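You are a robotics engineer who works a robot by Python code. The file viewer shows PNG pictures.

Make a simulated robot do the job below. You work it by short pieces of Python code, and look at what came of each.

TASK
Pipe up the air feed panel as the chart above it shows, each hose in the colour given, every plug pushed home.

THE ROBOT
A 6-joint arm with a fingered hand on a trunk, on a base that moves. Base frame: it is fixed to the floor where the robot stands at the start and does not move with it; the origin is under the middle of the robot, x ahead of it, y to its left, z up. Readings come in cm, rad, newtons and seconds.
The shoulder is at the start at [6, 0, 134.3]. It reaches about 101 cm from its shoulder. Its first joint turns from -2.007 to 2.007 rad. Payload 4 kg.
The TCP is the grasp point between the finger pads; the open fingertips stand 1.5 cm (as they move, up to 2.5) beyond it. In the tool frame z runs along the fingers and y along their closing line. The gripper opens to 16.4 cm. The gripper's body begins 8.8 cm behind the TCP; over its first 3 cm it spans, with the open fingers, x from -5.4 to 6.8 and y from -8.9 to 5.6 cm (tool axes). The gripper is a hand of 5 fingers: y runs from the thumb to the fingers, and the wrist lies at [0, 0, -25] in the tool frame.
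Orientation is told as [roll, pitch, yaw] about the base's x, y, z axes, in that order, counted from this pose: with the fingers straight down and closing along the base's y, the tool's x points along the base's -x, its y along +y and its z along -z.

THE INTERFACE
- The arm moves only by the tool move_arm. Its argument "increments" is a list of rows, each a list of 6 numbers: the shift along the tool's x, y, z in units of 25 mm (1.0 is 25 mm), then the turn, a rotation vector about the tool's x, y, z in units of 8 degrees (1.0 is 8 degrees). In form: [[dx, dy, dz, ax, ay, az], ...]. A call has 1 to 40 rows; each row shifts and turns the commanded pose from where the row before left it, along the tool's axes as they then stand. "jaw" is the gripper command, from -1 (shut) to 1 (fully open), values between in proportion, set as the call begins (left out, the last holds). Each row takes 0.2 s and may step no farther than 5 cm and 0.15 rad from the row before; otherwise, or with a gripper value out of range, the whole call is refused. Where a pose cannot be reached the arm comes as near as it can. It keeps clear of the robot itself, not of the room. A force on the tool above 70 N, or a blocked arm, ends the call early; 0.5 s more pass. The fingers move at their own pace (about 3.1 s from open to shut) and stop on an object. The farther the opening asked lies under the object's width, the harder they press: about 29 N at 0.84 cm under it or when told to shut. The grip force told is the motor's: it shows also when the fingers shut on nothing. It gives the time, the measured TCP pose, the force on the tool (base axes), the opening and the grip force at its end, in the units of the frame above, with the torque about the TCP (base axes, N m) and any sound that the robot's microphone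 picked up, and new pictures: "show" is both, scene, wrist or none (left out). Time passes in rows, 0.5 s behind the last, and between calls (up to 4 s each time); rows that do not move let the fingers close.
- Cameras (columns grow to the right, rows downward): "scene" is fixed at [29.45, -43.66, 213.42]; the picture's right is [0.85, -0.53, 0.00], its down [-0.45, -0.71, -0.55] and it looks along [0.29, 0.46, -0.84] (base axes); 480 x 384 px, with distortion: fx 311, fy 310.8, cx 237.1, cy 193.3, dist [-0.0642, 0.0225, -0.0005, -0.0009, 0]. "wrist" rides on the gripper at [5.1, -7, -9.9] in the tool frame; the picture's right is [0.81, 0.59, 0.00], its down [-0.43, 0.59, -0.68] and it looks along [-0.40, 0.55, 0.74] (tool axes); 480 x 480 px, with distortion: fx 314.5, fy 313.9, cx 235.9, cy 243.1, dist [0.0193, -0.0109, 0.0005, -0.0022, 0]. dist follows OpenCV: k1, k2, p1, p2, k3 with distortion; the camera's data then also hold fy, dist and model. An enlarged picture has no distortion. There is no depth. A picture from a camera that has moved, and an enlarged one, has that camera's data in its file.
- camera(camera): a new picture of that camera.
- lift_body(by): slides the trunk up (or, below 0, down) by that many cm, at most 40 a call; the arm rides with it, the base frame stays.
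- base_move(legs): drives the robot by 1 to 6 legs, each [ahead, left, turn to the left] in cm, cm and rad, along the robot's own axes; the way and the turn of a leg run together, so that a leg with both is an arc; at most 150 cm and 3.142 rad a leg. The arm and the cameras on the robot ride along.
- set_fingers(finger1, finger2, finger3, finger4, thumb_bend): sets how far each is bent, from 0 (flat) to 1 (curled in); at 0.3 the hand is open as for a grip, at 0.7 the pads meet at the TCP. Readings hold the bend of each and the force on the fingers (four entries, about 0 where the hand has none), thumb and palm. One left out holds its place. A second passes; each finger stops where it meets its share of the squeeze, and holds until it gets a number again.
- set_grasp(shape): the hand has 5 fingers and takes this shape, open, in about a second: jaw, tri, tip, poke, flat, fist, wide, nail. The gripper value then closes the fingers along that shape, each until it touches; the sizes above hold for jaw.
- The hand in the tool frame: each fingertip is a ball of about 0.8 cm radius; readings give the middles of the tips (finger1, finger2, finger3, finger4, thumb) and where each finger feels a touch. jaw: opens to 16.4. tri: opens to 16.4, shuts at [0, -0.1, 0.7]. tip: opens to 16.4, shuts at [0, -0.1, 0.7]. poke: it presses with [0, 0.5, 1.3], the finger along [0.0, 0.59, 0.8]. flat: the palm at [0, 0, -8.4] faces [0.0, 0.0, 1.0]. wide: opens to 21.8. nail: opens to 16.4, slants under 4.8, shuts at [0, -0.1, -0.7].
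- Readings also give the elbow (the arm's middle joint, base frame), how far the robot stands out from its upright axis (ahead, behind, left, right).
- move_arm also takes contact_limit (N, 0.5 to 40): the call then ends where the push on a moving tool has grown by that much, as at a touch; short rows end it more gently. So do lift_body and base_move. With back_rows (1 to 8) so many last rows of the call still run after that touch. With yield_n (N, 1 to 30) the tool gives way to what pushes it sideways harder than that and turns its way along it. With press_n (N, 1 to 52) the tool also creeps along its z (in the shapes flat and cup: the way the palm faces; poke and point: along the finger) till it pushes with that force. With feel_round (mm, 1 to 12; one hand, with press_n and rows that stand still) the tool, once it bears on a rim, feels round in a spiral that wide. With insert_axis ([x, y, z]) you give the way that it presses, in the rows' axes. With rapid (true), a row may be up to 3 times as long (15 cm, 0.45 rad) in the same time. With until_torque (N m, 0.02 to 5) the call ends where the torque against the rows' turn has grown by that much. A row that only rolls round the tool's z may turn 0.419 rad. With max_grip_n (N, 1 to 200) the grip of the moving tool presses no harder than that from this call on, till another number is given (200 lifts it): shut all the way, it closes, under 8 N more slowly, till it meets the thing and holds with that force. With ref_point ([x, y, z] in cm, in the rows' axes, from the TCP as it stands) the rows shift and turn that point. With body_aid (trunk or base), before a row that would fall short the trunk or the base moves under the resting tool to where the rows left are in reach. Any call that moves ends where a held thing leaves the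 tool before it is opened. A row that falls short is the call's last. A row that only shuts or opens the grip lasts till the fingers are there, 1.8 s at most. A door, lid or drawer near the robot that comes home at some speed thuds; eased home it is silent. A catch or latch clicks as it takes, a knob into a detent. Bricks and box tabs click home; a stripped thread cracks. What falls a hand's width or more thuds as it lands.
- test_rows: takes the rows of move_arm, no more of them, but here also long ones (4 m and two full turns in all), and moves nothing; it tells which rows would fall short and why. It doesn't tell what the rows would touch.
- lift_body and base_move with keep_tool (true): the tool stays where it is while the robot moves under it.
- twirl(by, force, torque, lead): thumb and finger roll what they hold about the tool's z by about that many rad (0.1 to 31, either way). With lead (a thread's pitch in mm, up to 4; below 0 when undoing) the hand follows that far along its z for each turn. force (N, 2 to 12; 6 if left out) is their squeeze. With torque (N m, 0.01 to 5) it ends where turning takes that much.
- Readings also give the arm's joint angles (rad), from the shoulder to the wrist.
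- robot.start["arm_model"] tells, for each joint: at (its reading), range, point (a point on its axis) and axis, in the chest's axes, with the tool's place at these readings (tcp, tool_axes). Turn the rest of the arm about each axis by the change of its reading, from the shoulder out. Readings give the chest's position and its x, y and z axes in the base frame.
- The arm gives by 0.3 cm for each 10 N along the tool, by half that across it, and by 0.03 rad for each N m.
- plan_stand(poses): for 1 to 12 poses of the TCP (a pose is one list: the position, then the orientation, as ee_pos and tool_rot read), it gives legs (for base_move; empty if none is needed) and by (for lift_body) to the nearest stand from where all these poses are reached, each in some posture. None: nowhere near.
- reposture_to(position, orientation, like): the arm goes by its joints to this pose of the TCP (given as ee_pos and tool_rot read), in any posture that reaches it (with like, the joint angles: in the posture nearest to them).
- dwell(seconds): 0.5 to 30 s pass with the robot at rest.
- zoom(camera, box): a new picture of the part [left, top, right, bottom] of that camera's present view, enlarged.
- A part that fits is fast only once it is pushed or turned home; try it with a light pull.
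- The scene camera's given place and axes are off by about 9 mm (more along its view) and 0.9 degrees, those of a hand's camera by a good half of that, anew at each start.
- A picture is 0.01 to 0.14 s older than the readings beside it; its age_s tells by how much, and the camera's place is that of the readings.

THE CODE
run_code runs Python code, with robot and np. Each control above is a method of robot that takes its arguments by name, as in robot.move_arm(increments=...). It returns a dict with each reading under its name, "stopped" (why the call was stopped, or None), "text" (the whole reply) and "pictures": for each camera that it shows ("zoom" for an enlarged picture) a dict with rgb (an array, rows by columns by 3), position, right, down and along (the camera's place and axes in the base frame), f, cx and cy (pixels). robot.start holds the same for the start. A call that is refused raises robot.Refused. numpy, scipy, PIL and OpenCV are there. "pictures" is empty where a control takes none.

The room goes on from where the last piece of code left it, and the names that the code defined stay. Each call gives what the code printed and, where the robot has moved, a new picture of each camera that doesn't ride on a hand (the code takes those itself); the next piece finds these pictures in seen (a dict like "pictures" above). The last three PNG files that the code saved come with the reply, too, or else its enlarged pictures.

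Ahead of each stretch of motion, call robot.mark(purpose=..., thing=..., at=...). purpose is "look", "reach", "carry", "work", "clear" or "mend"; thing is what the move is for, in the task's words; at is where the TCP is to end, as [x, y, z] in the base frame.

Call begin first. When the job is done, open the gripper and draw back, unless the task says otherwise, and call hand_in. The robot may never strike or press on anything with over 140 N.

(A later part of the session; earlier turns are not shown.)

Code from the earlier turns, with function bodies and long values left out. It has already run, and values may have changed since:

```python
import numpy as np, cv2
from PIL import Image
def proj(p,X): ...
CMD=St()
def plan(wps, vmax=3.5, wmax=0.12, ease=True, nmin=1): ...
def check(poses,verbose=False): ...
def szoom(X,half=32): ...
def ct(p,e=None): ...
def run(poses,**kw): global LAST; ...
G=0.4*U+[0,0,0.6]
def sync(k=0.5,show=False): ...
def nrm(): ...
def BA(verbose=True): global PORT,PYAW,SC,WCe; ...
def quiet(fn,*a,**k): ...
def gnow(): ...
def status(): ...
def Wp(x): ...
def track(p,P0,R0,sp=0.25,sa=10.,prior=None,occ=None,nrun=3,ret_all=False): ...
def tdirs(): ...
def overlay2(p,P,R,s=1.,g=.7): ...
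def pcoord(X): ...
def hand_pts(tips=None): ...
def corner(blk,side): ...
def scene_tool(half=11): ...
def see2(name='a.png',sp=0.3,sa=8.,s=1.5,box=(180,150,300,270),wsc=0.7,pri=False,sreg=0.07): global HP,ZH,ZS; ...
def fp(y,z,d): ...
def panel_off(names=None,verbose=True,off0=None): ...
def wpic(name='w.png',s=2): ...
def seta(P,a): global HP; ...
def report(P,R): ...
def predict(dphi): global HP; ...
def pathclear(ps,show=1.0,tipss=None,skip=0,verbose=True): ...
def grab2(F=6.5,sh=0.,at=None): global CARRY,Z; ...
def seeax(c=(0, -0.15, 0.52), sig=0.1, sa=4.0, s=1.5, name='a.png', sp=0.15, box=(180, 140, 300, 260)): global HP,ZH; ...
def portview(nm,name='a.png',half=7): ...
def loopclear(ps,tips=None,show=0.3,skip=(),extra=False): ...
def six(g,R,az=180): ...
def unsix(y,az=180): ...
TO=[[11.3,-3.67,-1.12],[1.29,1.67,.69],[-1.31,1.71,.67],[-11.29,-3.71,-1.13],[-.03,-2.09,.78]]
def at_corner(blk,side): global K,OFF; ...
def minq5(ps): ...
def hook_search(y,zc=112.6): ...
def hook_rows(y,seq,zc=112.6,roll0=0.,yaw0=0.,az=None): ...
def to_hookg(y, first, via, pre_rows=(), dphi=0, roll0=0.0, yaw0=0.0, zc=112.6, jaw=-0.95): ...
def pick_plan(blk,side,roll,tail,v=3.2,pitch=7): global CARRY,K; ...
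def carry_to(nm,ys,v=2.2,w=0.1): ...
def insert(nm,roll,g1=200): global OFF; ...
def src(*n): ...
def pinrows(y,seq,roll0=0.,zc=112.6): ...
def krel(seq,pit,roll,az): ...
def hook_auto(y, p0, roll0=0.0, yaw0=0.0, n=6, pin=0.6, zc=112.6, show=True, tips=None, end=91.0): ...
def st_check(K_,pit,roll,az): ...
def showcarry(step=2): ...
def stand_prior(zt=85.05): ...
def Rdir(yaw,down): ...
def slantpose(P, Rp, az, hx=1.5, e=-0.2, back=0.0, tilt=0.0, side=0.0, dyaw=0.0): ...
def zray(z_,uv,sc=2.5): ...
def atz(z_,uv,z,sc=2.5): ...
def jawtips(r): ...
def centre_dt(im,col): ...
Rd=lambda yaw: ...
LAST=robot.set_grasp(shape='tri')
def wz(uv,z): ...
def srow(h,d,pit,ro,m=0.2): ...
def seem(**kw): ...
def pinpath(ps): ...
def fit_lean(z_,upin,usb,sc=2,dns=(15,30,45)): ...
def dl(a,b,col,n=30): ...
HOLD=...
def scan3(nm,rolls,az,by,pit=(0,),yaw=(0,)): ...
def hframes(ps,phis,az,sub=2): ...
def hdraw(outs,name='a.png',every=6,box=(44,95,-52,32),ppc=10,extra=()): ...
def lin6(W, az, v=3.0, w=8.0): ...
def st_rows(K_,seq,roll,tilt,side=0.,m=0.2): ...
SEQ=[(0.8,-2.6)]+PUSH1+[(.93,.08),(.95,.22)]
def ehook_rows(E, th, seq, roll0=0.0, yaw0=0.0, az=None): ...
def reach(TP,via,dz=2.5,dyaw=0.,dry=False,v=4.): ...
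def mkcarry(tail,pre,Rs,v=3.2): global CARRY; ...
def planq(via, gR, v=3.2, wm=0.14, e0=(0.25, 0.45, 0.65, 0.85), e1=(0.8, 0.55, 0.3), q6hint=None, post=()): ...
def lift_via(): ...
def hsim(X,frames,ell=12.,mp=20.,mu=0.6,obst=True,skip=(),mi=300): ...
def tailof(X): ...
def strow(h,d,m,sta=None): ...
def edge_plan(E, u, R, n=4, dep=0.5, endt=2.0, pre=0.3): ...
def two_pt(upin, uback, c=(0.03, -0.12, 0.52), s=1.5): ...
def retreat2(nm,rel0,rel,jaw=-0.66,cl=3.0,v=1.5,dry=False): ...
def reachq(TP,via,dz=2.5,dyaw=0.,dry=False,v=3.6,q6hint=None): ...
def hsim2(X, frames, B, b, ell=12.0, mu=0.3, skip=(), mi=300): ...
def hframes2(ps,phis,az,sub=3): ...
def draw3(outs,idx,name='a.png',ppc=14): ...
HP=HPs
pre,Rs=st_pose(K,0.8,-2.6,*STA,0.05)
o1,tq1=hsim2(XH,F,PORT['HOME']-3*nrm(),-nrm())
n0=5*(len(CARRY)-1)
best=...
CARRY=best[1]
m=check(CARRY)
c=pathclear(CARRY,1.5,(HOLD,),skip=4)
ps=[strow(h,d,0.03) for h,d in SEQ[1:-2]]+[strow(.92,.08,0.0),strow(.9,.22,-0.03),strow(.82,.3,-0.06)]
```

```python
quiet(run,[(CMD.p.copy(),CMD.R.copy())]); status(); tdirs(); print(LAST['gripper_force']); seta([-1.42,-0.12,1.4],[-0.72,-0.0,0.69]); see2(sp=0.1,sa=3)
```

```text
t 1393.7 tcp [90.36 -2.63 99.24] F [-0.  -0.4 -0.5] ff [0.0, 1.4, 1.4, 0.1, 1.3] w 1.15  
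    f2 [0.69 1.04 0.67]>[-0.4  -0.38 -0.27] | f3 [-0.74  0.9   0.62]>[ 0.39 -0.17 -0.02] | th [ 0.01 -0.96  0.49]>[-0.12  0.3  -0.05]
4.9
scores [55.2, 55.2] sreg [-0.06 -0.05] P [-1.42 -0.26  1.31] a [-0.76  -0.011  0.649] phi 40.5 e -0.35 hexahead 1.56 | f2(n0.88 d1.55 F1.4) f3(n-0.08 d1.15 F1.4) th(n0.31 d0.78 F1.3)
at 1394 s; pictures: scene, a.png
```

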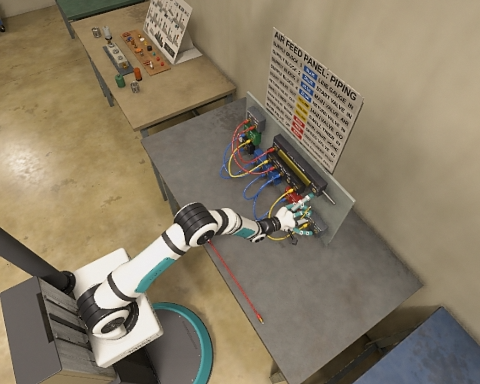

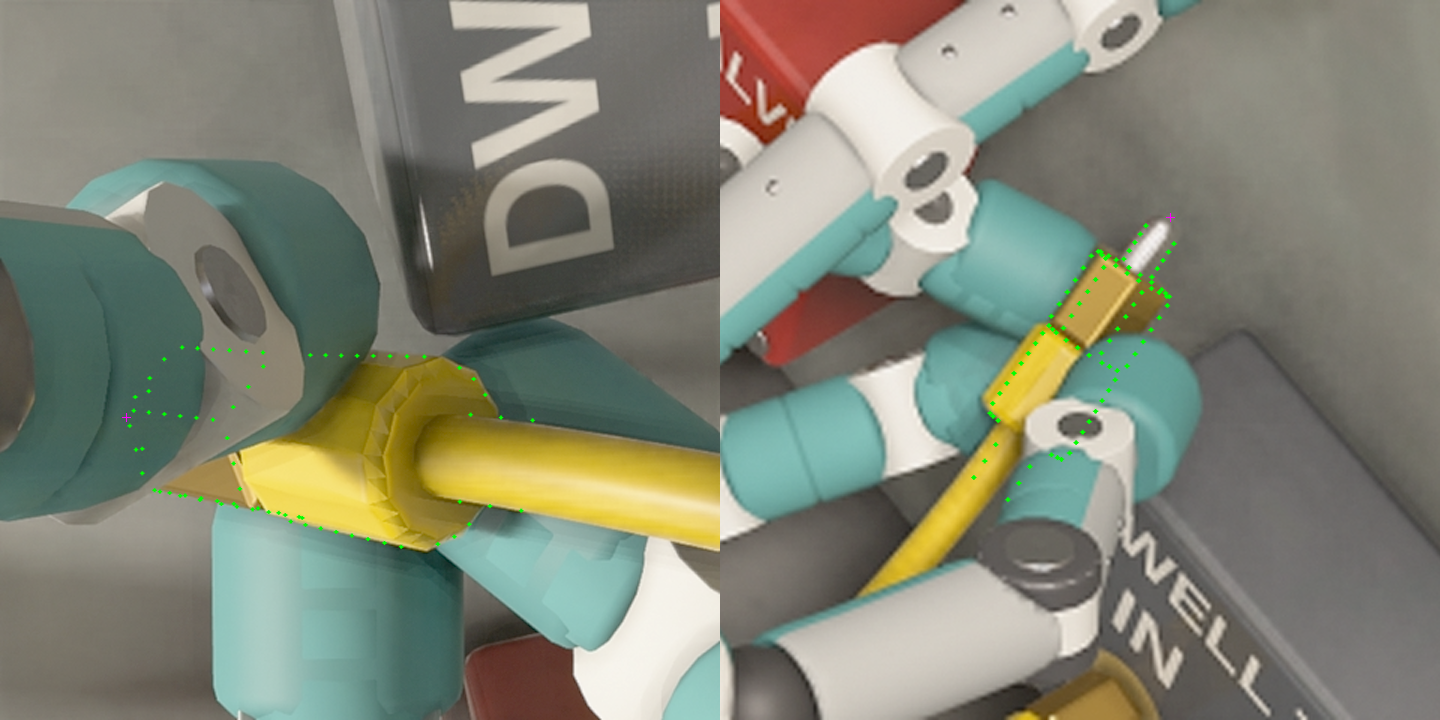

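```python
quiet(run,[(CMD.p.copy(),CMD.R.copy())]*3,jaw=-1,max_grip_n=7); status(); tdirs(); print(LAST['gripper_force'],LAST['fingertips']); see2(sp=0.1,sa=3)
for y,p0,r0 in [(-3.4,8,0),(-3.4,8,10),(-2.6,3,10)]:
    print('--',y,p0,r0); seq=hook_auto(y,p0,r0,0,n=3,pin=0.7,tips=HOLD)
```

```text
t 1394.6 tcp [90.36 -2.63 99.24] F [-0.2 -0.2 -0.3] ff [0.0, 0.1, 0.1, 0.0, 1.6] w 1.14  
    f2 [0.68 0.9  0.56]>None | f3 [-0.67  0.92  0.53]>None | th [ 0.01 -0.96  0.49]>[-0.04  0.3  -0.12]
5.1 [[9.35, -3.07, 0.23], [0.68, 0.9, 0.56], [-0.67, 0.92, 0.53], [-9.41, -3.02, 0.22], [0.01, -0.96, 0.49]]
scores [55.3, 55.3] sreg [-0.06 -0.07] P [-1.42 -0.28  1.27] a [-0.765 -0.002  0.644] phi 40.1 e -0.34 hexahead 1.58 | f2(n0.81 d1.42 F0.1) f3(n-0.08 d1.20 F0.1) th(n0.32 d0.76 F1.6)
-- -3.4 8 0
(np.float64(-2.29), np.float64(-0.91), np.float64(8.0), 0, 0) {}
(np.float64(-2.07), np.float64(-0.71), np.float64(8.0), 0, 0) {'f3-BARREL': 0.31, 'f3-BARREL2': 0.32}
(np.float64(-1.57), np.float64(-1.01), np.float64(4.9), 0, 0) {'f3-BARREL2': 0.41, 'f3-BARREL': 0.42, 'f3-CYL': 0.48}
(np.float64(-0.99), np.float64(-1.26), np.float64(2.3), 0, 0) {'f3-BARREL': 0.41}
(np.float64(-0.34), np.float64(-1.48), np.float64(0.5), 0, 0) {}
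loops {}
margin 26
-- -3.4 8 10
(np.float64(-2.26), np.float64(-0.9), np.float64(8.0), 0, 0) {'f3-BARREL': 0.45}
(np.float64(-2.04), np.float64(-0.7), np.float64(8.0), 0, 0) {'f3-BARREL': 0.25, 'f3-CYL': 0.29, 'f3-BARREL2': 0.44}
(np.float64(-1.55), np.float64(-1.01), np.float64(4.9), 0, 0) {'f3-CYL': 0.34}
(np.float64(-0.98), np.float64(-1.26), np.float64(2.3), 0, 0) {'f3-CYL': 0.47}
(np.float64(-0.34), np.float64(-1.48), np.float64(0.5), 0, 0) {}
loops {}
margin 26
-- -2.6 3 10
(np.float64(-2.38), np.float64(-0.74), np.float64(3.0), 0, 0) {'f3-BARREL2': 0.15, 'f3-BARREL': 0.32, 'f3-BARREL3': 0.49}
(np.float64(-2.16), np.float64(-0.54), np.float64(3.0), 0, 0) {'f3-BARREL2': -0.11, 'f3-BARREL': 0.03, 'f3-BARREL3': 0.29, 'f3-CYL': 0.35}
(np.float64(-1.64), np.float64(-0.94), np.float64(2.0), 0, 0) {'f3-BARREL': -0.02, 'f3-BARREL2': 0.14, 'f3-CYL': 0.37}
(np.float64(-1.02), np.float64(-1.24), np.float64(1.1), 0, 0) {'f3-BARREL': 0.13, 'f3-BARREL2': 0.38, 'f3-CYL': 0.47}
(np.float64(-0.34), np.float64(-1.48), np.float64(0.5), 0, 0) {'f3-BARREL': 0.31}
loops {}
margin 26
at 1395 s; pictures: scene, a.png
```

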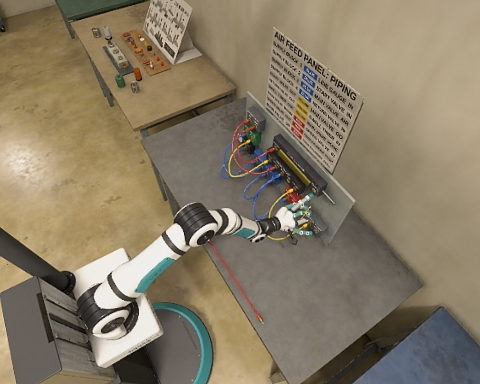

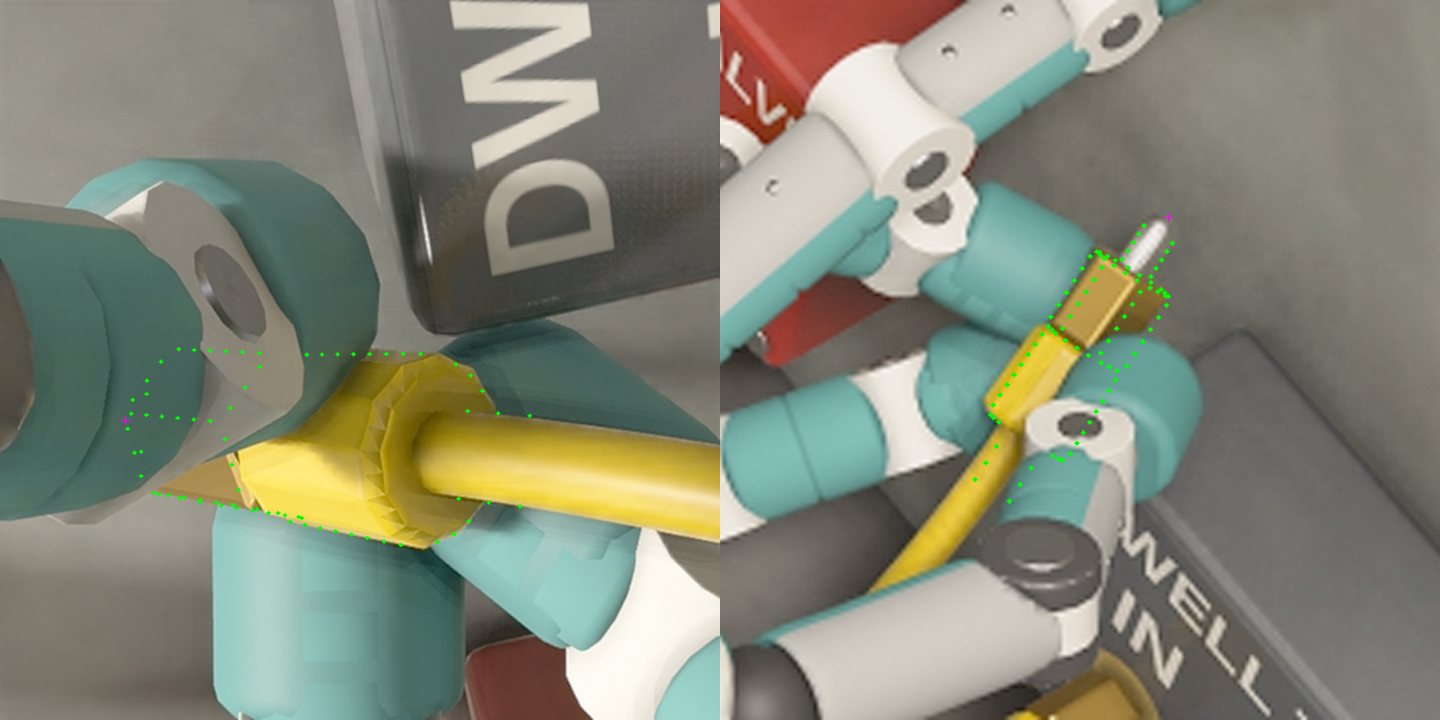

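```python
quiet(run,[(CMD.p.copy(),CMD.R.copy())]*2,jaw=-1,max_grip_n=11); status(); tdirs(); print(LAST['gripper_force'],LAST['fingertips']); see2(sp=0.1,sa=3)
```

```text
t 1395.4 tcp [90.36 -2.63 99.24] F [ 0.  -0.1 -0.1] ff [0.1, 3.7, 3.6, 0.0, 3.6] w 1.1  
    f2 [0.72 0.87 0.51]>[-0.42 -0.22 -0.09] | f3 [-0.67  0.83  0.55]>[ 0.27 -0.24  0.12] | th [ 0.01 -0.96  0.49]>[-0.09  0.19 -0.04]
7.9 [[8.95, -2.89, 0.49], [0.72, 0.87, 0.51], [-0.67, 0.83, 0.55], [-9.01, -2.93, 0.59], [0.01, -0.96, 0.49]]
scores [53.5, 53.3] sreg [-0.05 -0.04] P [-1.42 -0.3   1.29] a [-0.753 -0.     0.658] phi 41.1 e -0.36 hexahead 1.59 | f2(n0.82 d1.43 F3.7) f3(n-0.06 d1.13 F3.6) th(n0.34 d0.74 F3.6)
at 1395 s; pictures: scene, a.png
```

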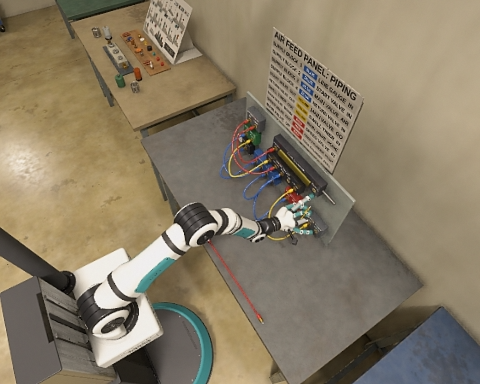

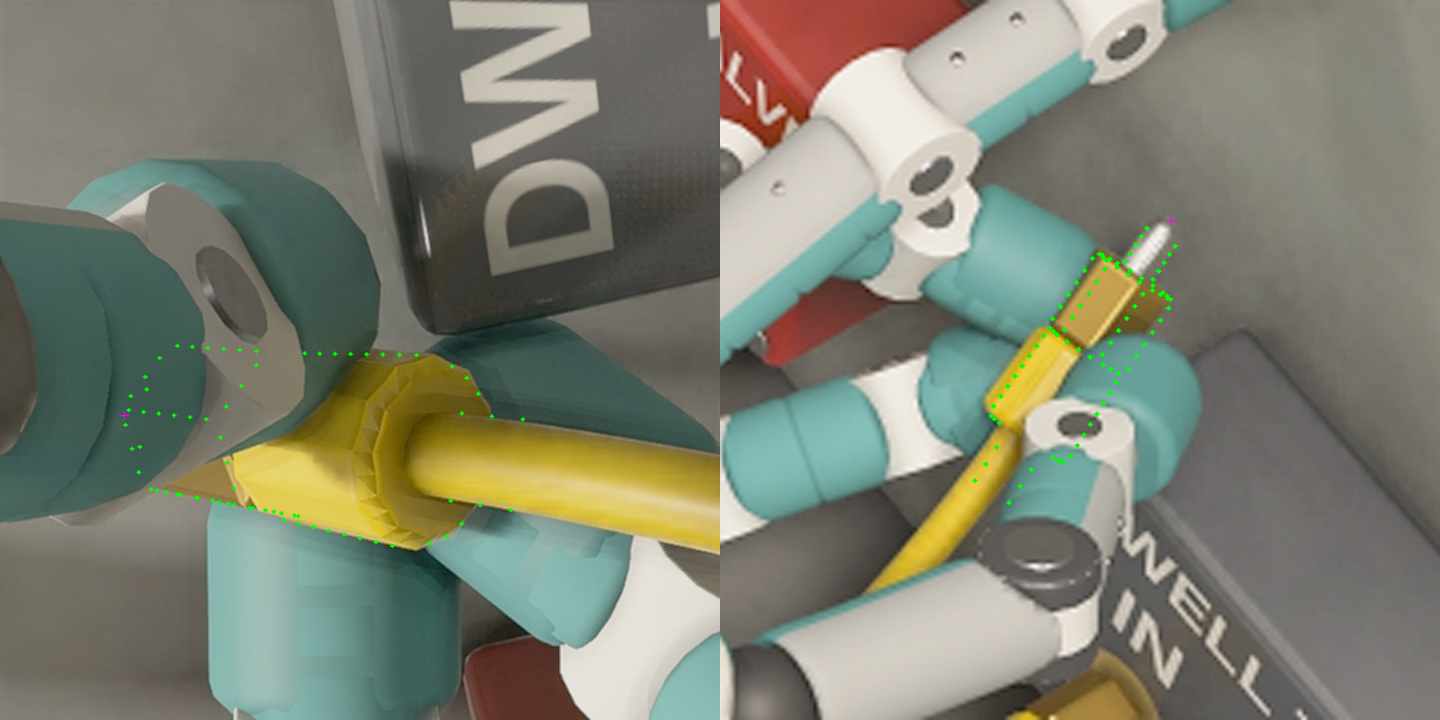

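```python
YH=-3.4; RH0=6; pe,Re=hook_rows(YH,[(-2.5,-1.9,8,0,0)],112.6,RH0,0)[0]; ge=pe+Re@G; g0=gnow(); A=six(g0,CMD.R,180); Zs=six(ge,Re,180)
ps=plan([(g0-1.3*nrm()+[0,0,0.6],CMD.R.copy()),unsix(np.r_[ge[0]-0.7,ge[1],104,0.5*A[3:]+0.5*Zs[3:]],180),(ge,Re)],2.2,0.1,True); m=check(ps); c=pathclear(ps,0.8,(None,),skip=1); loopclear(ps)
if m>0.02 and c>0.1:
    robot.mark(purpose='work',thing='yellow hose plug: straighten in the fingers under the block edge',at=list(map(float,fp(YH,112.2,-2.0))))
    quiet(run,ps); status(); tdirs(); sync(0.5); OFF=panel_off(); see2(sp=0.15,sa=6)
```

```text
rows 9 margin 27 deg, max dq 0.10, min|q5| 46, end q [ -2.  44. 100.   2. -46. -86.]
clear {'f4-CYL': (0.6, 3)}
loops {}
t 1397.6 tcp [ 88.04  -3.37 110.31] F [ 0.1 -1.1  0.2] ff [0.0, 3.2, 0.0, 0.0, 3.4] w 1.01  
    f2 [0.72 0.87 0.51]>[-0.44 -0.28 -0.1 ] | f3 [-0.67  0.83  0.55]>None | th [ 0.09 -1.1   0.51]>[-0.22  0.31 -0.04]
PULL [-0.15 -0.23  0.06] 100% => off [-0.13 -0.21  0.07] sd [0.13 0.08 0.09]
scores [33.4, 31.2] sreg [0.01 0.01] P [-1.47 -0.2   1.41] a [-0.755  0.032  0.654] phi 40.9 e -0.33 hexahead 1.73 | f2(n0.75 d1.37 F3.2) f3(n-0.13 d1.07 F0.0) th(n0.34 d0.91 F3.4)
at 1398 s; pictures: scene, a.png
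```

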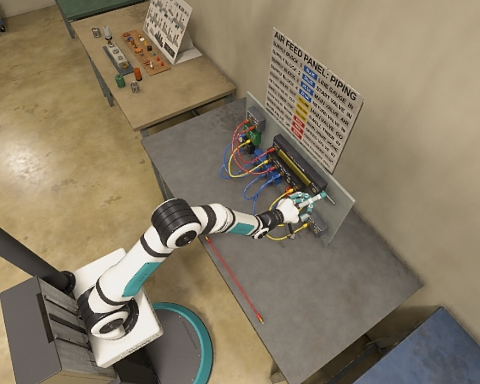

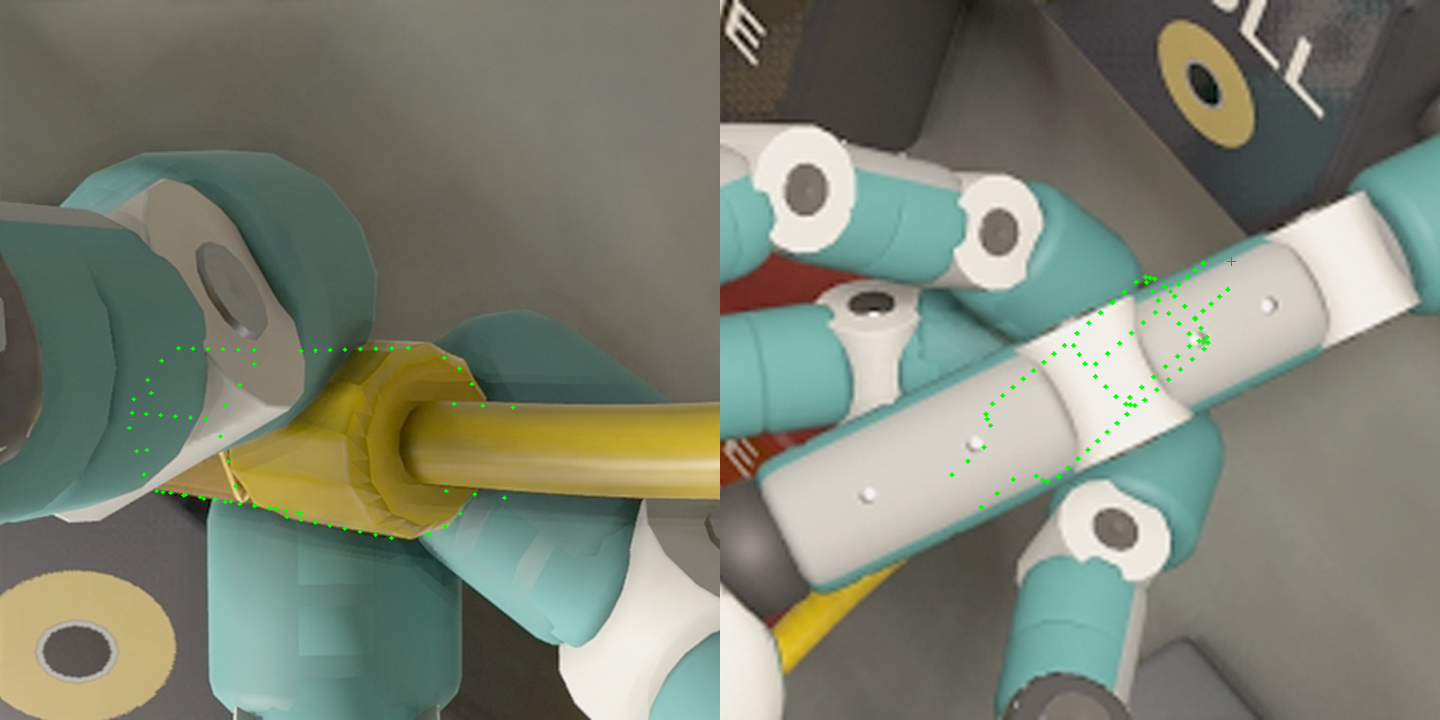

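```python
seta([-1.47,-0.18,1.42],[-0.755,0.03,0.654]); seq=hook_auto(YH,8,RH0,0,n=6,pin=0.7,tips=None,end=86.); seq=[tuple(map(float,s)) for s in seq]
ps=hook_rows(YH,seq,112.6,RH0,0); c=pathclear(ps,0.4,(None,))
if c>0:
    quiet(run,ps); status(); tdirs(); seta([-0.25,-0.1,2.1],[-0.05,0.0,1]); seeax(c=(-0.2,-0.1,0.52),sig=0.15,sa=6,name='b.png'); portview('PULL','a.png',half=12)
```

```text
(np.float64(-2.3), np.float64(-1.06), np.float64(8.0), 0, 0) {}
(np.float64(-2.08), np.float64(-0.86), np.float64(8.0), 0, 0) {'f3-BARREL': 0.48}
(np.float64(-1.87), np.float64(-1.01), np.float64(6.4), 0, 0) {}
(np.float64(-1.64), np.float64(-1.14), np.float64(4.9), 0, 0) {}
(np.float64(-1.39), np.float64(-1.25), np.float64(3.5), 0, 0) {}
(np.float64(-1.13), np.float64(-1.37), np.float64(2.3), 0, 0) {}
(np.float64(-0.85), np.float64(-1.49), np.float64(1.2), 0, 0) {}
(np.float64(-0.55), np.float64(-1.59), np.float64(0.5), 0, 0) {}
loops {}
margin 26
clear {}
t 1399.6 tcp [ 88.34  -3.44 112.15] F [ 0.7  0.3 -1.9] ff [0.0, 0.0, 3.6, 0.0, 4.4] w 1.0  
    f2 [0.46 0.57 0.36]>None | f3 [-0.54  0.79  0.46]>[ 0.18 -0.2   0.06] | th [-0.09 -0.82  0.42]>[0.05 0.25 0.16]
scores [8.6, 8.6, 8.2] P [-0.52 -0.23  2.3 ] a [-0.117  0.025  0.993] phi 83.3 e -0.23 hexahead 1.92 | f2(n0.75 d1.13 F0.0) f3(n-0.23 d1.09 F3.6) th(n0.21 d0.58 F4.4)
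at 1403 s; pictures: scene, b.png, a.png
```

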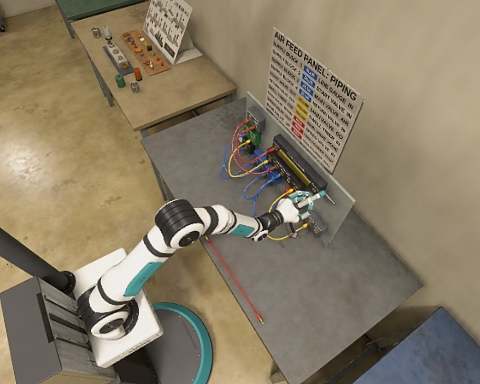

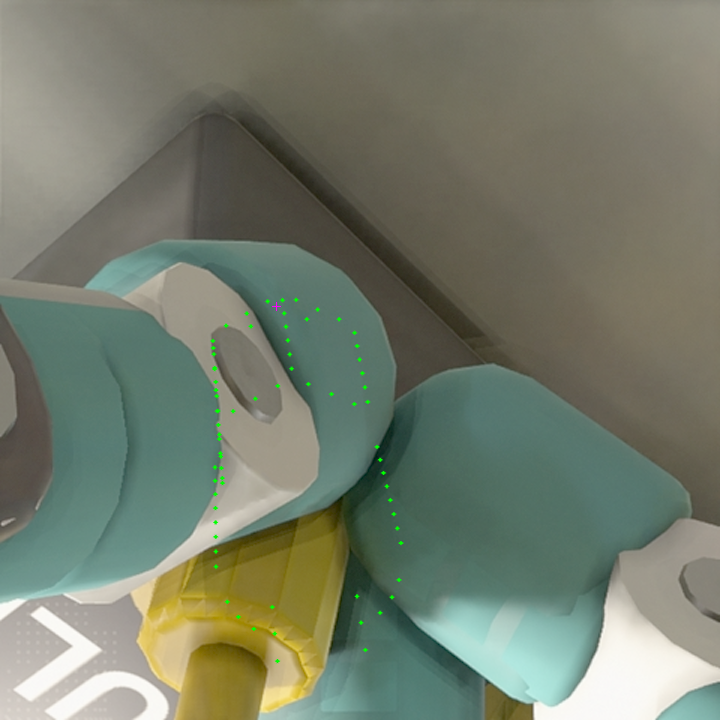

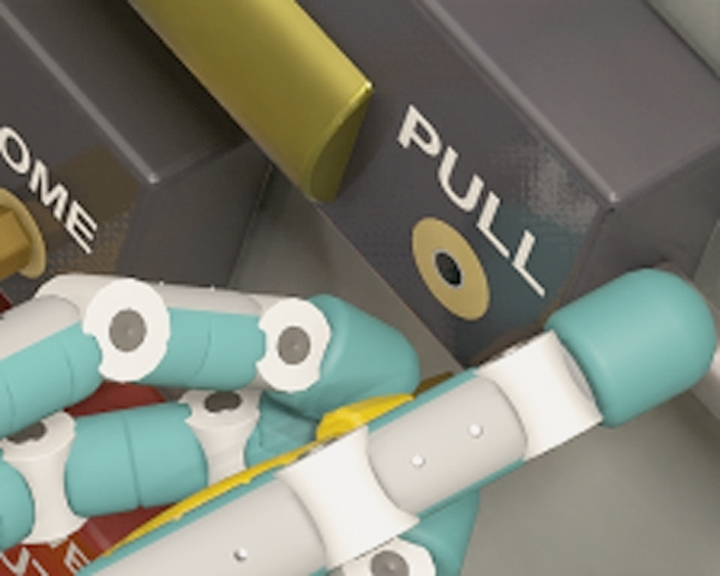

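```python
seta([-0.5,-0.1,2.1],[0.17,0.05,0.98]); see2(sp=0.12,sa=4,wsc=0.3,box=(170,150,290,270))
def hload(X,A,a,B,b,HB,ell=12.):
    # force and moment of the hose on the held plug, from the change of its energy
    def E_(X,A,a):
        n=len(X)-1; ds=37.3/n; Y=np.vstack([A-ds*a,X,B-ds*b]); c=Y[:-2]-2*Y[1:-1]+Y[2:]; e=np.linalg.norm(np.diff(Y,axis=0),axis=1); return 0.5*(c**2).sum()/ds**3+0.5*((e-ds)**2).sum()
    X=hsim2(X,[(A,a,HB)]*12,B,b,mi=1500)[0][-1]; F=np.zeros(3)
    for k in range(3):
        h=np.eye(3)[k]*1e-4; Xp=X.copy(); Xp[0]+=h; Xm=X.copy(); Xm[0]-=h; F[k]=-(E_(Xp,A+h,a)-E_(Xm,A-h,a))/2e-4
    ds=37.3/(len(X)-1); return X,F,np.cross(a,(X[1]-X[0])/ds)/ds
Bh=hand_pts()[0]; Bh=Bh[np.linalg.norm(Bh[:,:3],axis=1)>3]; p=CMD.p-OFF; R=CMD.R; HB=np.c_[p+Bh[:,:3]@R.T,Bh[:,3]]
for P_,a_ in [HP[0:1]+(HP[1][:,0],),(np.array([-0.2,-0.1,2.1]),np.array([-0.1,0,0.995]))]:
    X,F_,M_=hload(o1[n0+65],p+R@(P_-2.97*a_),-R@a_,PORT['HOME']-3*nrm(),-nrm(),HB); print('force (tool)',(F_@R).round(4),'moment (tool)',(M_@R).round(3))
z2=szoom(np.array([80,1,104.]),34); im=z2['rgb'].copy()
for uv in proj(z2,X): cv2.circle(im,tuple(uv.round().astype(int).tolist()),1,(0,255,0),-1)
Image.fromarray(im).resize((1200,960),Image.LANCZOS).save('b.png'); wpic('c.png')
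```

```text
scores [21.9, 21.9] sreg [ 0.01 -0.01] P [-0.99  0.13  1.98] a [0.104 0.243 0.964] phi 96.2 e -1.08 hexahead 1.46 | f2(n1.61 d1.79 F0.0) f3(n0.61 d1.17 F3.6) th(n1.06 d1.20 F4.4)
force (tool) [0.024 0.009 0.021] moment (tool) [ 0.056 -0.211  0.047]
force (tool) [ 0.018 -0.003  0.003] moment (tool) [-0.011 -0.132 -0.001]
at 1405 s; pictures: a.png, b.png, c.png
```

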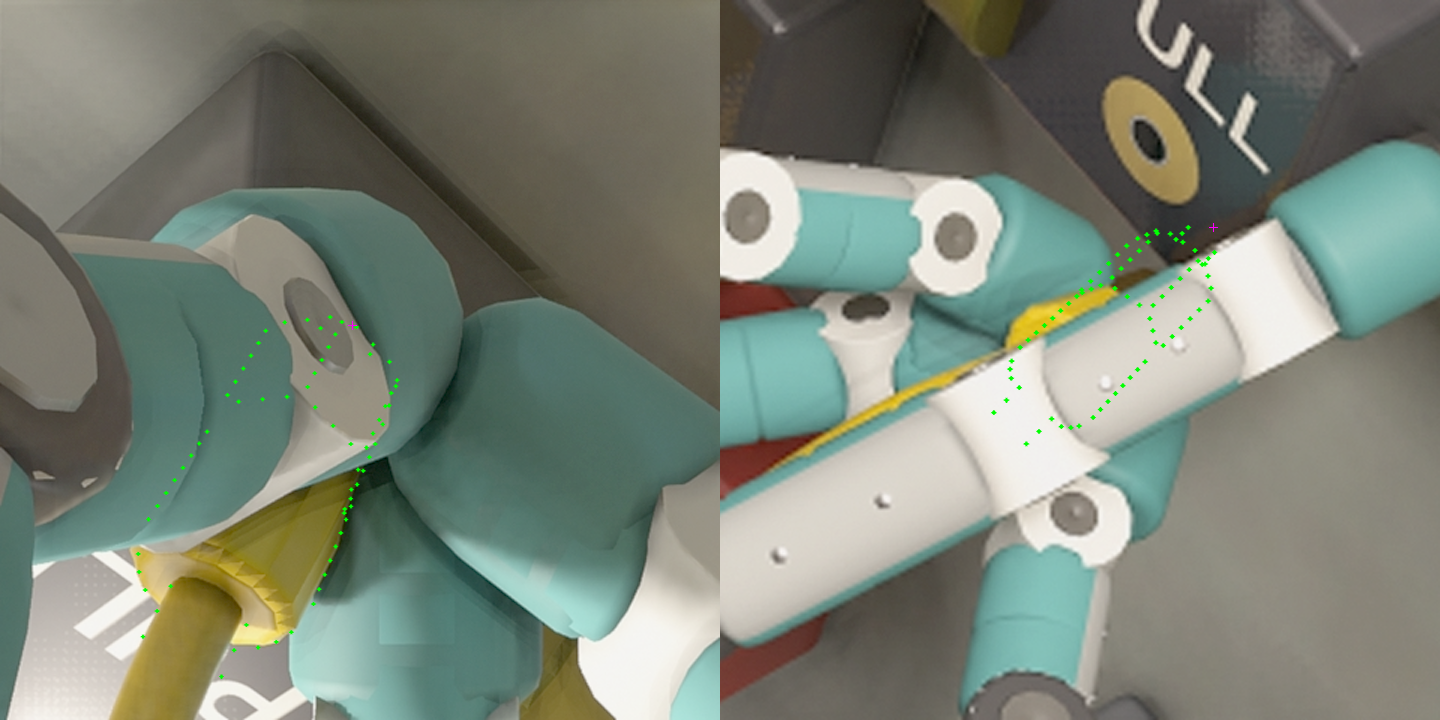

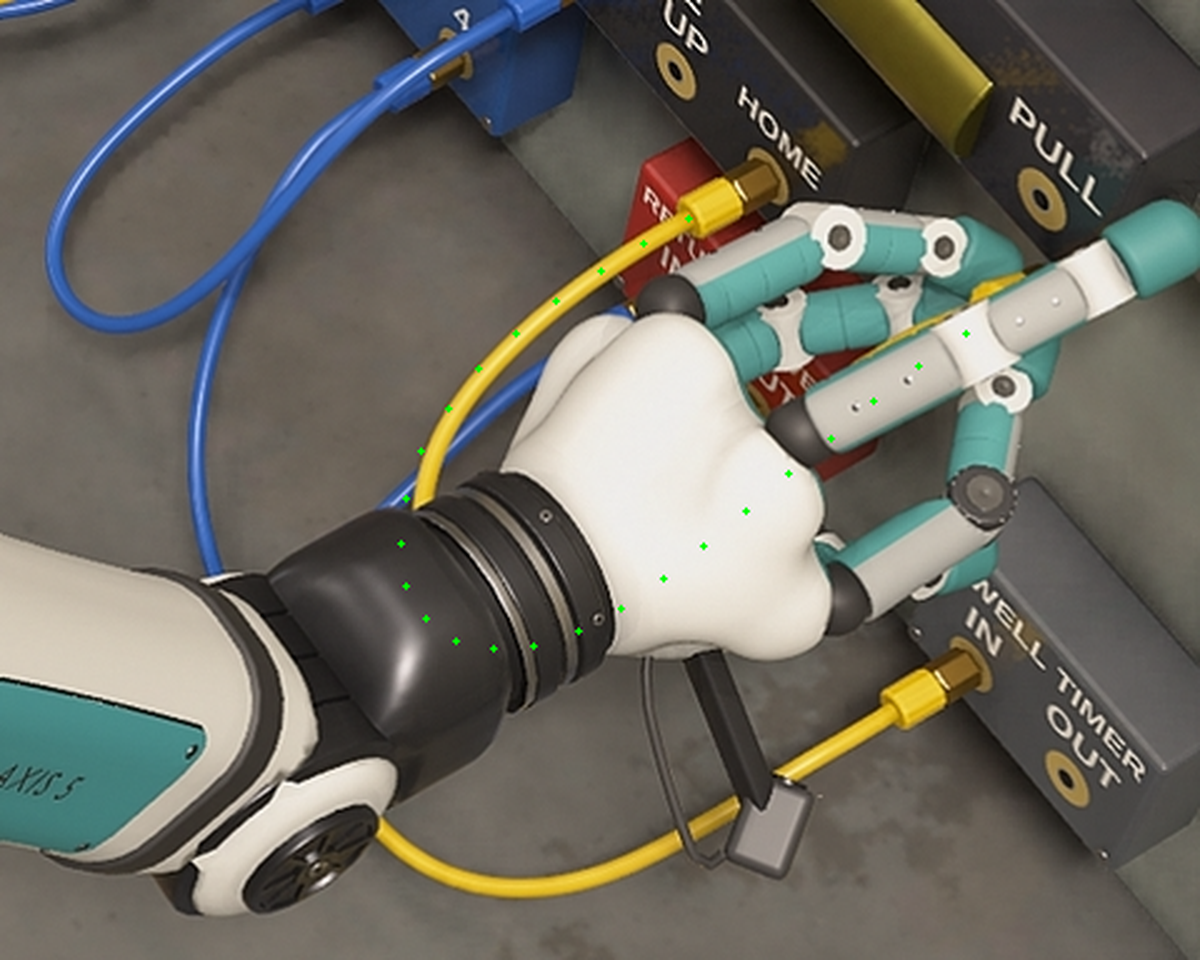

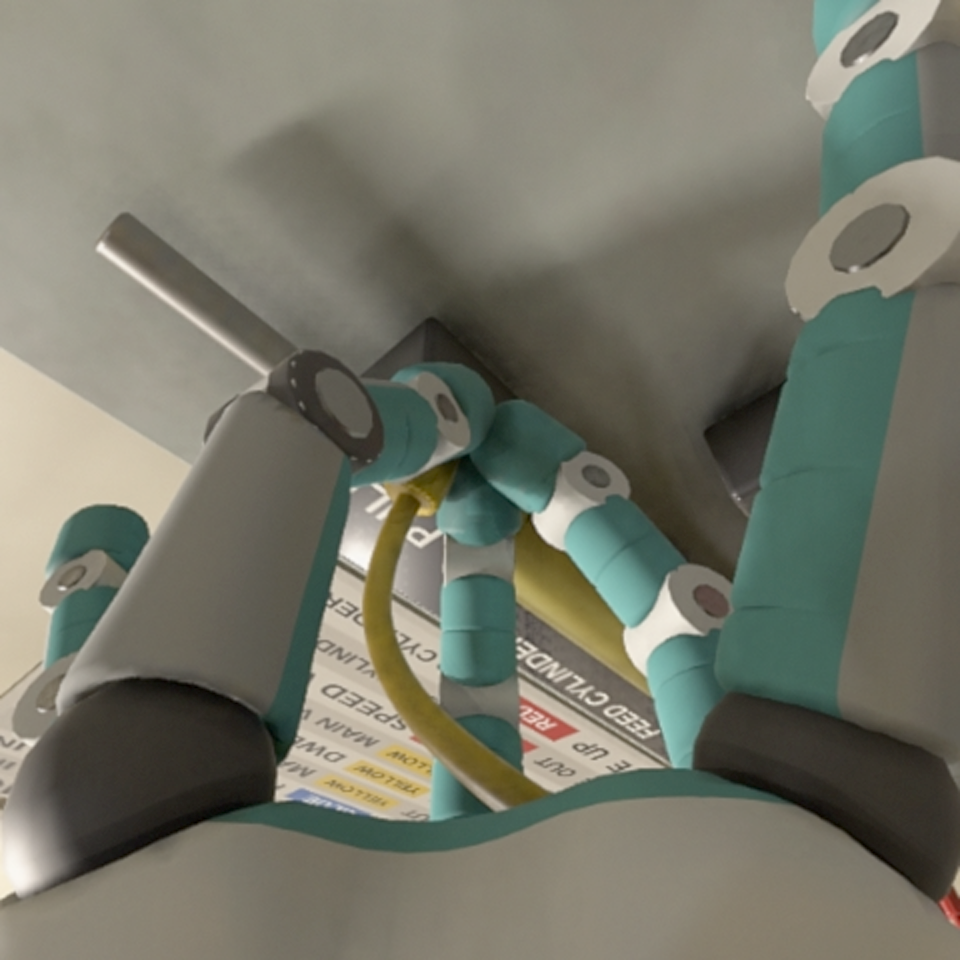

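```python
quiet(run,[(CMD.p.copy(),CMD.R.copy())]); status(); tdirs(); print(LAST['gripper_force'])
ZH=ct(robot.zoom(camera='wrist',box=[165,155,285,275])['pictures']['zoom']); ZS=scene_tool()
ims=[]
for P_,a_ in [([-0.62,-0.05,2.0],[0.3,0.1,0.95])]:
    seta(P_,a_); rs=track(ZH,*HP,0.12,4,lambda P,R:0.5*(((P+0.755*R[:,:,0])[:,0]+0.33)/0.06)**2+0.5*((P[:,2]-2.05)/0.15)**2); HP=(rs[1],rs[2]); print(rs[0]); report(*HP); print(pcoord(Wp(HP[0]+0.755*HP[1][:,0])-OFF),HP[0]+(0.45-HP[0][2])/HP[1][2,0]*HP[1][:,0])
s2=1.5*480/ZS['rgb'].shape[0]; Image.fromarray(np.hstack([overlay2(ZH,*HP,1.5,.6),overlay2(ZS,*HP,s2,.75)[:720,90:810]])).save('a.png')
```

```text
t 1405.2 tcp [ 88.34  -3.44 112.15] F [-0.9 -0.2 -0.8] ff [0.1, 0.0, 2.7, 0.0, 2.4] w 0.69  
    f2 [0.49 0.38 0.4 ]>None | f3 [-0.54  0.79  0.46]>[ 0.15 -0.3   0.2 ] | th [-0.03 -0.7   0.52]>[-0.42  0.2   0.28]
5.2
17.142358081209252
P [-0.57 -0.13  2.02] a [0.3   0.122 0.946] phi 107.6 e -0.98 hexahead 1.29 | f2(n1.50 d1.63 F0.0) f3(n0.50 d1.20 F2.7) th(n0.97 d1.05 F2.4)
[[  0.527  -3.265 112.387]] [-1.065 -0.33   0.45 ]
at 1405 s; pictures: scene, a.png
```

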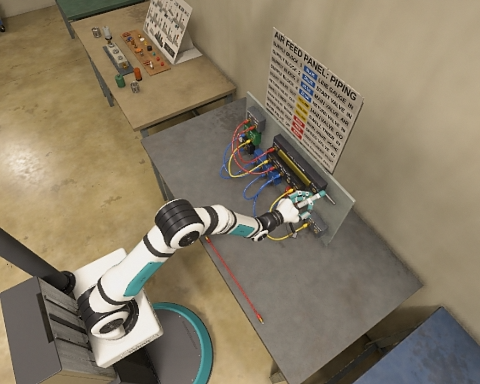

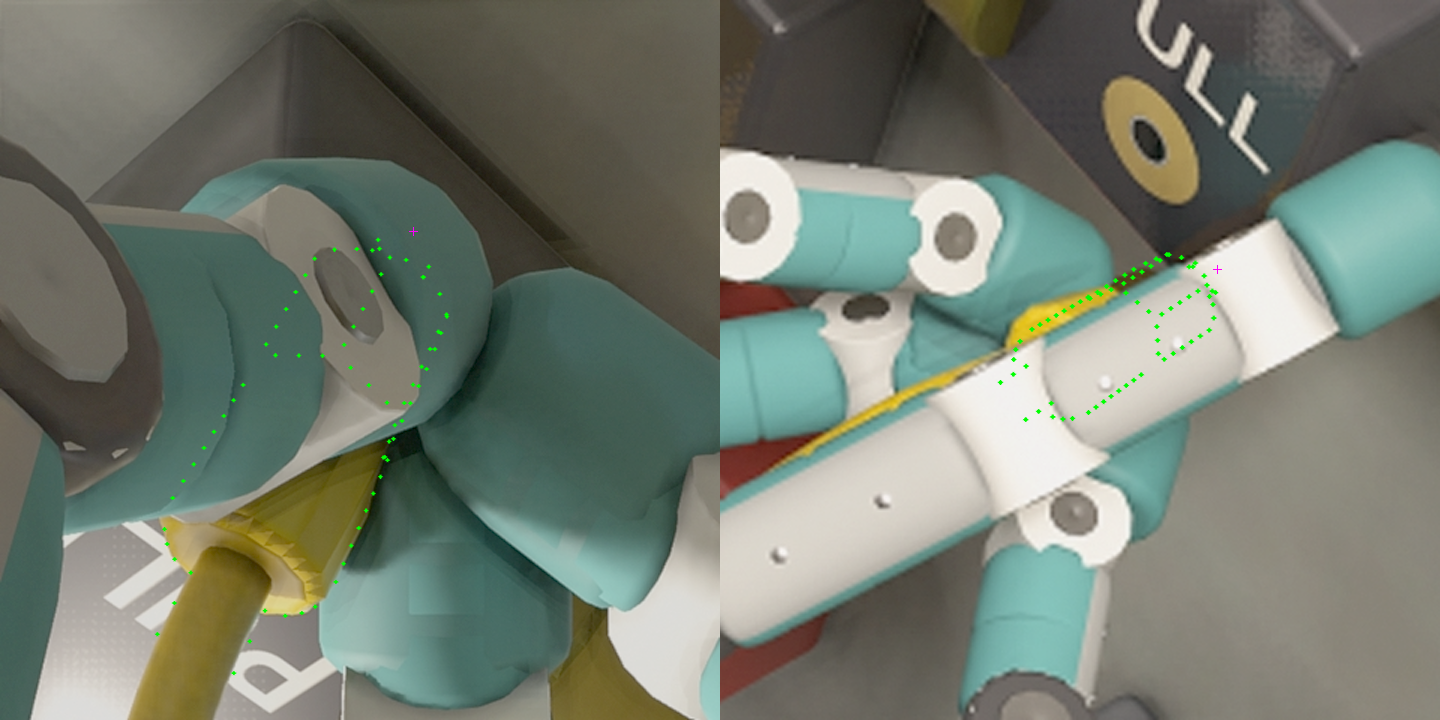

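```python
robot.mark(purpose='mend',thing='yellow hose plug: let it sink back between the pads',at=list(map(float,CMD.p-[0,0,0.45])))
p0=CMD.p.copy(); quiet(run,[(p0-[0,0,0.3],CMD.R.copy()),(p0-[0,0,0.45],CMD.R.copy())],jaw=-0.838); status(); tdirs(); print(LAST['gripper_force'])
ZH=ct(robot.zoom(camera='wrist',box=[175,150,295,270])['pictures']['zoom']); ZS=scene_tool()
def fitpin(P_,a_,xp,zp=2.1):
    global HP
    seta(P_,a_); rs=track(ZH,*HP,0.15,5,lambda P,R:0.5*(((P+0.755*R[:,:,0])[:,0]-xp)/0.08)**2+0.5*((P[:,2]-zp)/0.15)**2); HP=(rs[1],rs[2]); print(round(rs[0],1),end=' '); report(*HP); print(pcoord(Wp(HP[0]+0.755*HP[1][:,0])-OFF),HP[0]+(0.55-HP[0][2])/HP[1][2,0]*HP[1][:,0])
    s2=1.5*480/ZS['rgb'].shape[0]; Image.fromarray(np.hstack([overlay2(ZH,*HP,1.5,.6),overlay2(ZS,*HP,s2,.75)[:720,90:810]])).save('a.png')
fitpin([-0.75,-0.15,2.1],[0,0.03,1],-0.78)
```

```text
t 1406.1 tcp [ 88.34  -3.44 111.7 ] F [-1.1 -0.8 -1.1] ff [0.0, 0.1, 0.0, 0.0, 0.0] w 1.37  
    f2 [0.76 1.19 0.58]>None | f3 [-0.9   1.23  0.69]>None | th [ 0.02 -1.53  0.72]>None
0.1
30.4 P [-0.92 -0.43  2.02] a [0.109 0.049 0.993] phi 96.3 e -1.04 hexahead 1.22 | f2(n1.83 d2.49 F0.1) f3(n0.17 d1.74 F0.0) th(n1.08 d1.49 F0.0)
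[[  0.569  -3.677 112.394]] [-1.083 -0.508  0.55 ]
at 1406 s; pictures: scene, a.png
```

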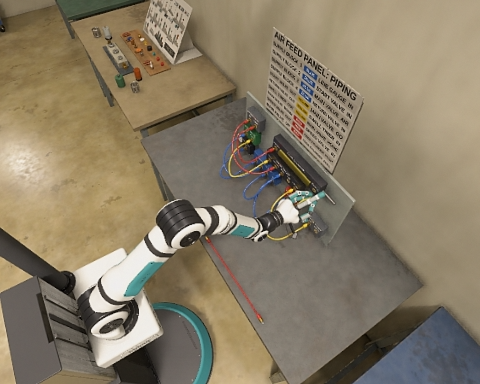

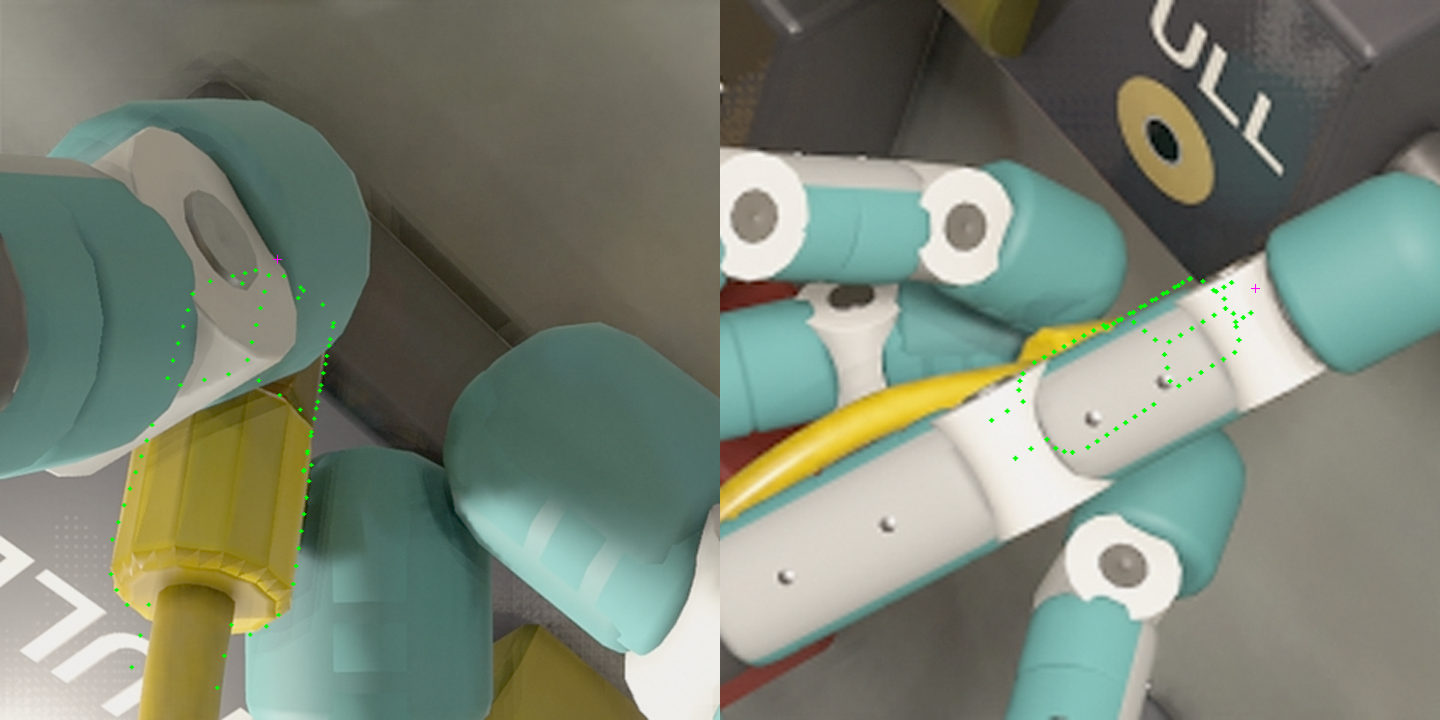

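```python
c=np.array([-1.05,-0.38,0.55]); d=np.array([1.1*c[0],1.1*c[1]+0.05,-0.3]); p0=CMD.p.copy(); R=CMD.R.copy(); w_=R@d
ps=[(p0+s*w_,R) for s in (0.0,0.3,0.7,1.0)]; pathclear(ps,0.6,(TO,))
robot.mark(purpose='mend',thing='yellow hose plug: centre the pads on it',at=list(map(float,ps[-1][0])))
Pold=HP[0]-d; aold=HP[1][:,0].copy()
quiet(run,ps,jaw=-0.72); status(); tdirs()
ZH=ct(robot.zoom(camera='wrist',box=[180,140,300,260])['pictures']['zoom']); ZS=scene_tool(); a_=aold+[0.07,0.02,0]; fitpin(Pold-[0.05,0.02,0],a_,(Pold+0.755*aold)[0],Pold[2])
```

```text
clear {'f3-BARREL': (0.34, 0)}
t 1407.6 tcp [ 88.06  -3.93 112.81] F [-1.  -0.7  0.1] ff [0.0, 0.0, 0.1, 0.2, 0.0] w 2.4  
    f2 [1.12 1.57 0.61]>None | f3 [-1.2   1.58  0.67]>None | th [-0.01 -2.01  0.55]>None
29.1 P [ 0.14 -0.39  2.29] a [0.225 0.128 0.966] phi 103.1 e -0.22 hexahead 1.66 | f2(n1.33 d2.51 F0.0) f3(n-0.94 d2.39 F0.1) th(n0.25 d1.41 F0.0)
[[  0.519  -3.941 112.371]] [-0.263 -0.621  0.55 ]
at 1408 s; pictures: scene, a.png
```

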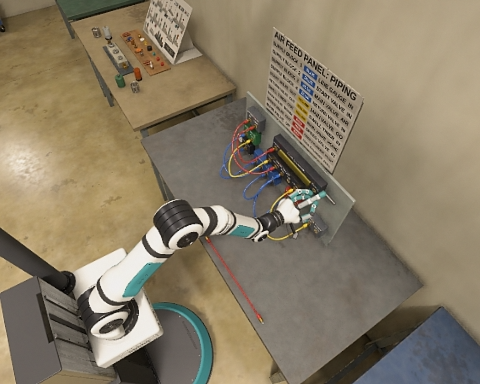

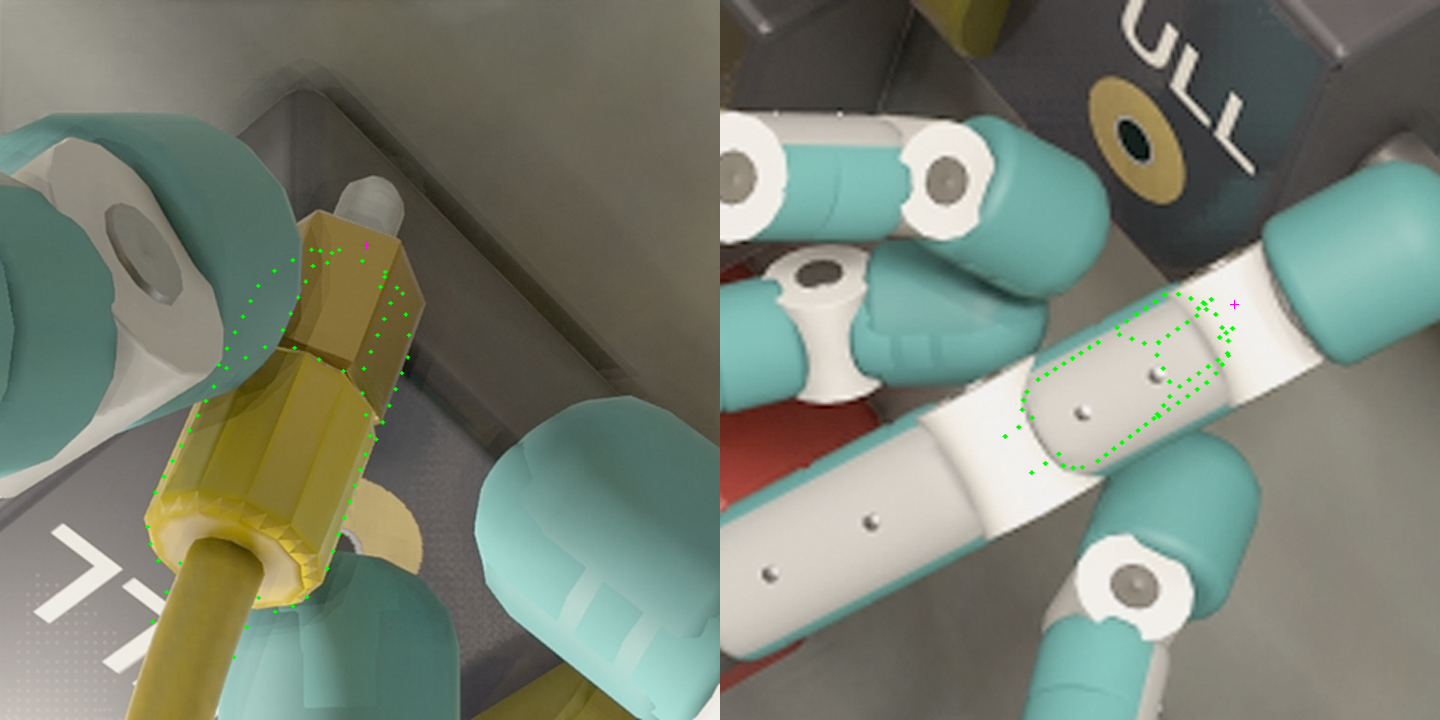

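```python
res=[]
for P_,a_ in [([0.35,-0.4,2.45],[0.34,0,0.94]),([0.3,-0.55,2.3],[0.3,-0.05,0.95]),([0.2,-0.3,2.6],[0.33,0.0,0.94])]:
    seta(P_,a_); rs=track(ZH,*HP,0.15,4,lambda P,R:0.5*((P[:,2]-2.35)/0.3)**2); res.append(rs); print(round(rs[0],1),end=' '); report(rs[1],rs[2])
rs=max(res,key=lambda r:r[0]); HP=(rs[1],rs[2]); print(pcoord(Wp(HP[0]+0.755*HP[1][:,0])-OFF),HP[0]+(0.55-HP[0][2])/HP[1][2,0]*HP[1][:,0]); Image.fromarray(overlay2(ZH,*HP,1.5,.6)).save('a.png')
```

```text
33.3 P [ 0.41 -0.58  2.41] a [ 0.394 -0.021  0.919] phi 113.2 e -0.32 hexahead 1.85 | f2(n1.36 d2.52 F0.0) f3(n-0.79 d2.26 F0.1) th(n0.35 d1.51 F0.0)
33.3 P [ 0.41 -0.58  2.4 ] a [ 0.393 -0.02   0.919] phi 113.1 e -0.30 hexahead 1.84 | f2(n1.35 d2.52 F0.0) f3(n-0.81 d2.27 F0.1) th(n0.34 d1.50 F0.0)
32.7 P [ 0.41 -0.57  2.42] a [ 0.394 -0.021  0.919] phi 113.2 e -0.33 hexahead 1.86 | f2(n1.37 d2.52 F0.0) f3(n-0.78 d2.25 F0.1) th(n0.36 d1.52 F0.0)
[[  0.599  -4.197 111.945]] [-0.388 -0.536  0.55 ]
at 1408 s; pictures: a.png
```

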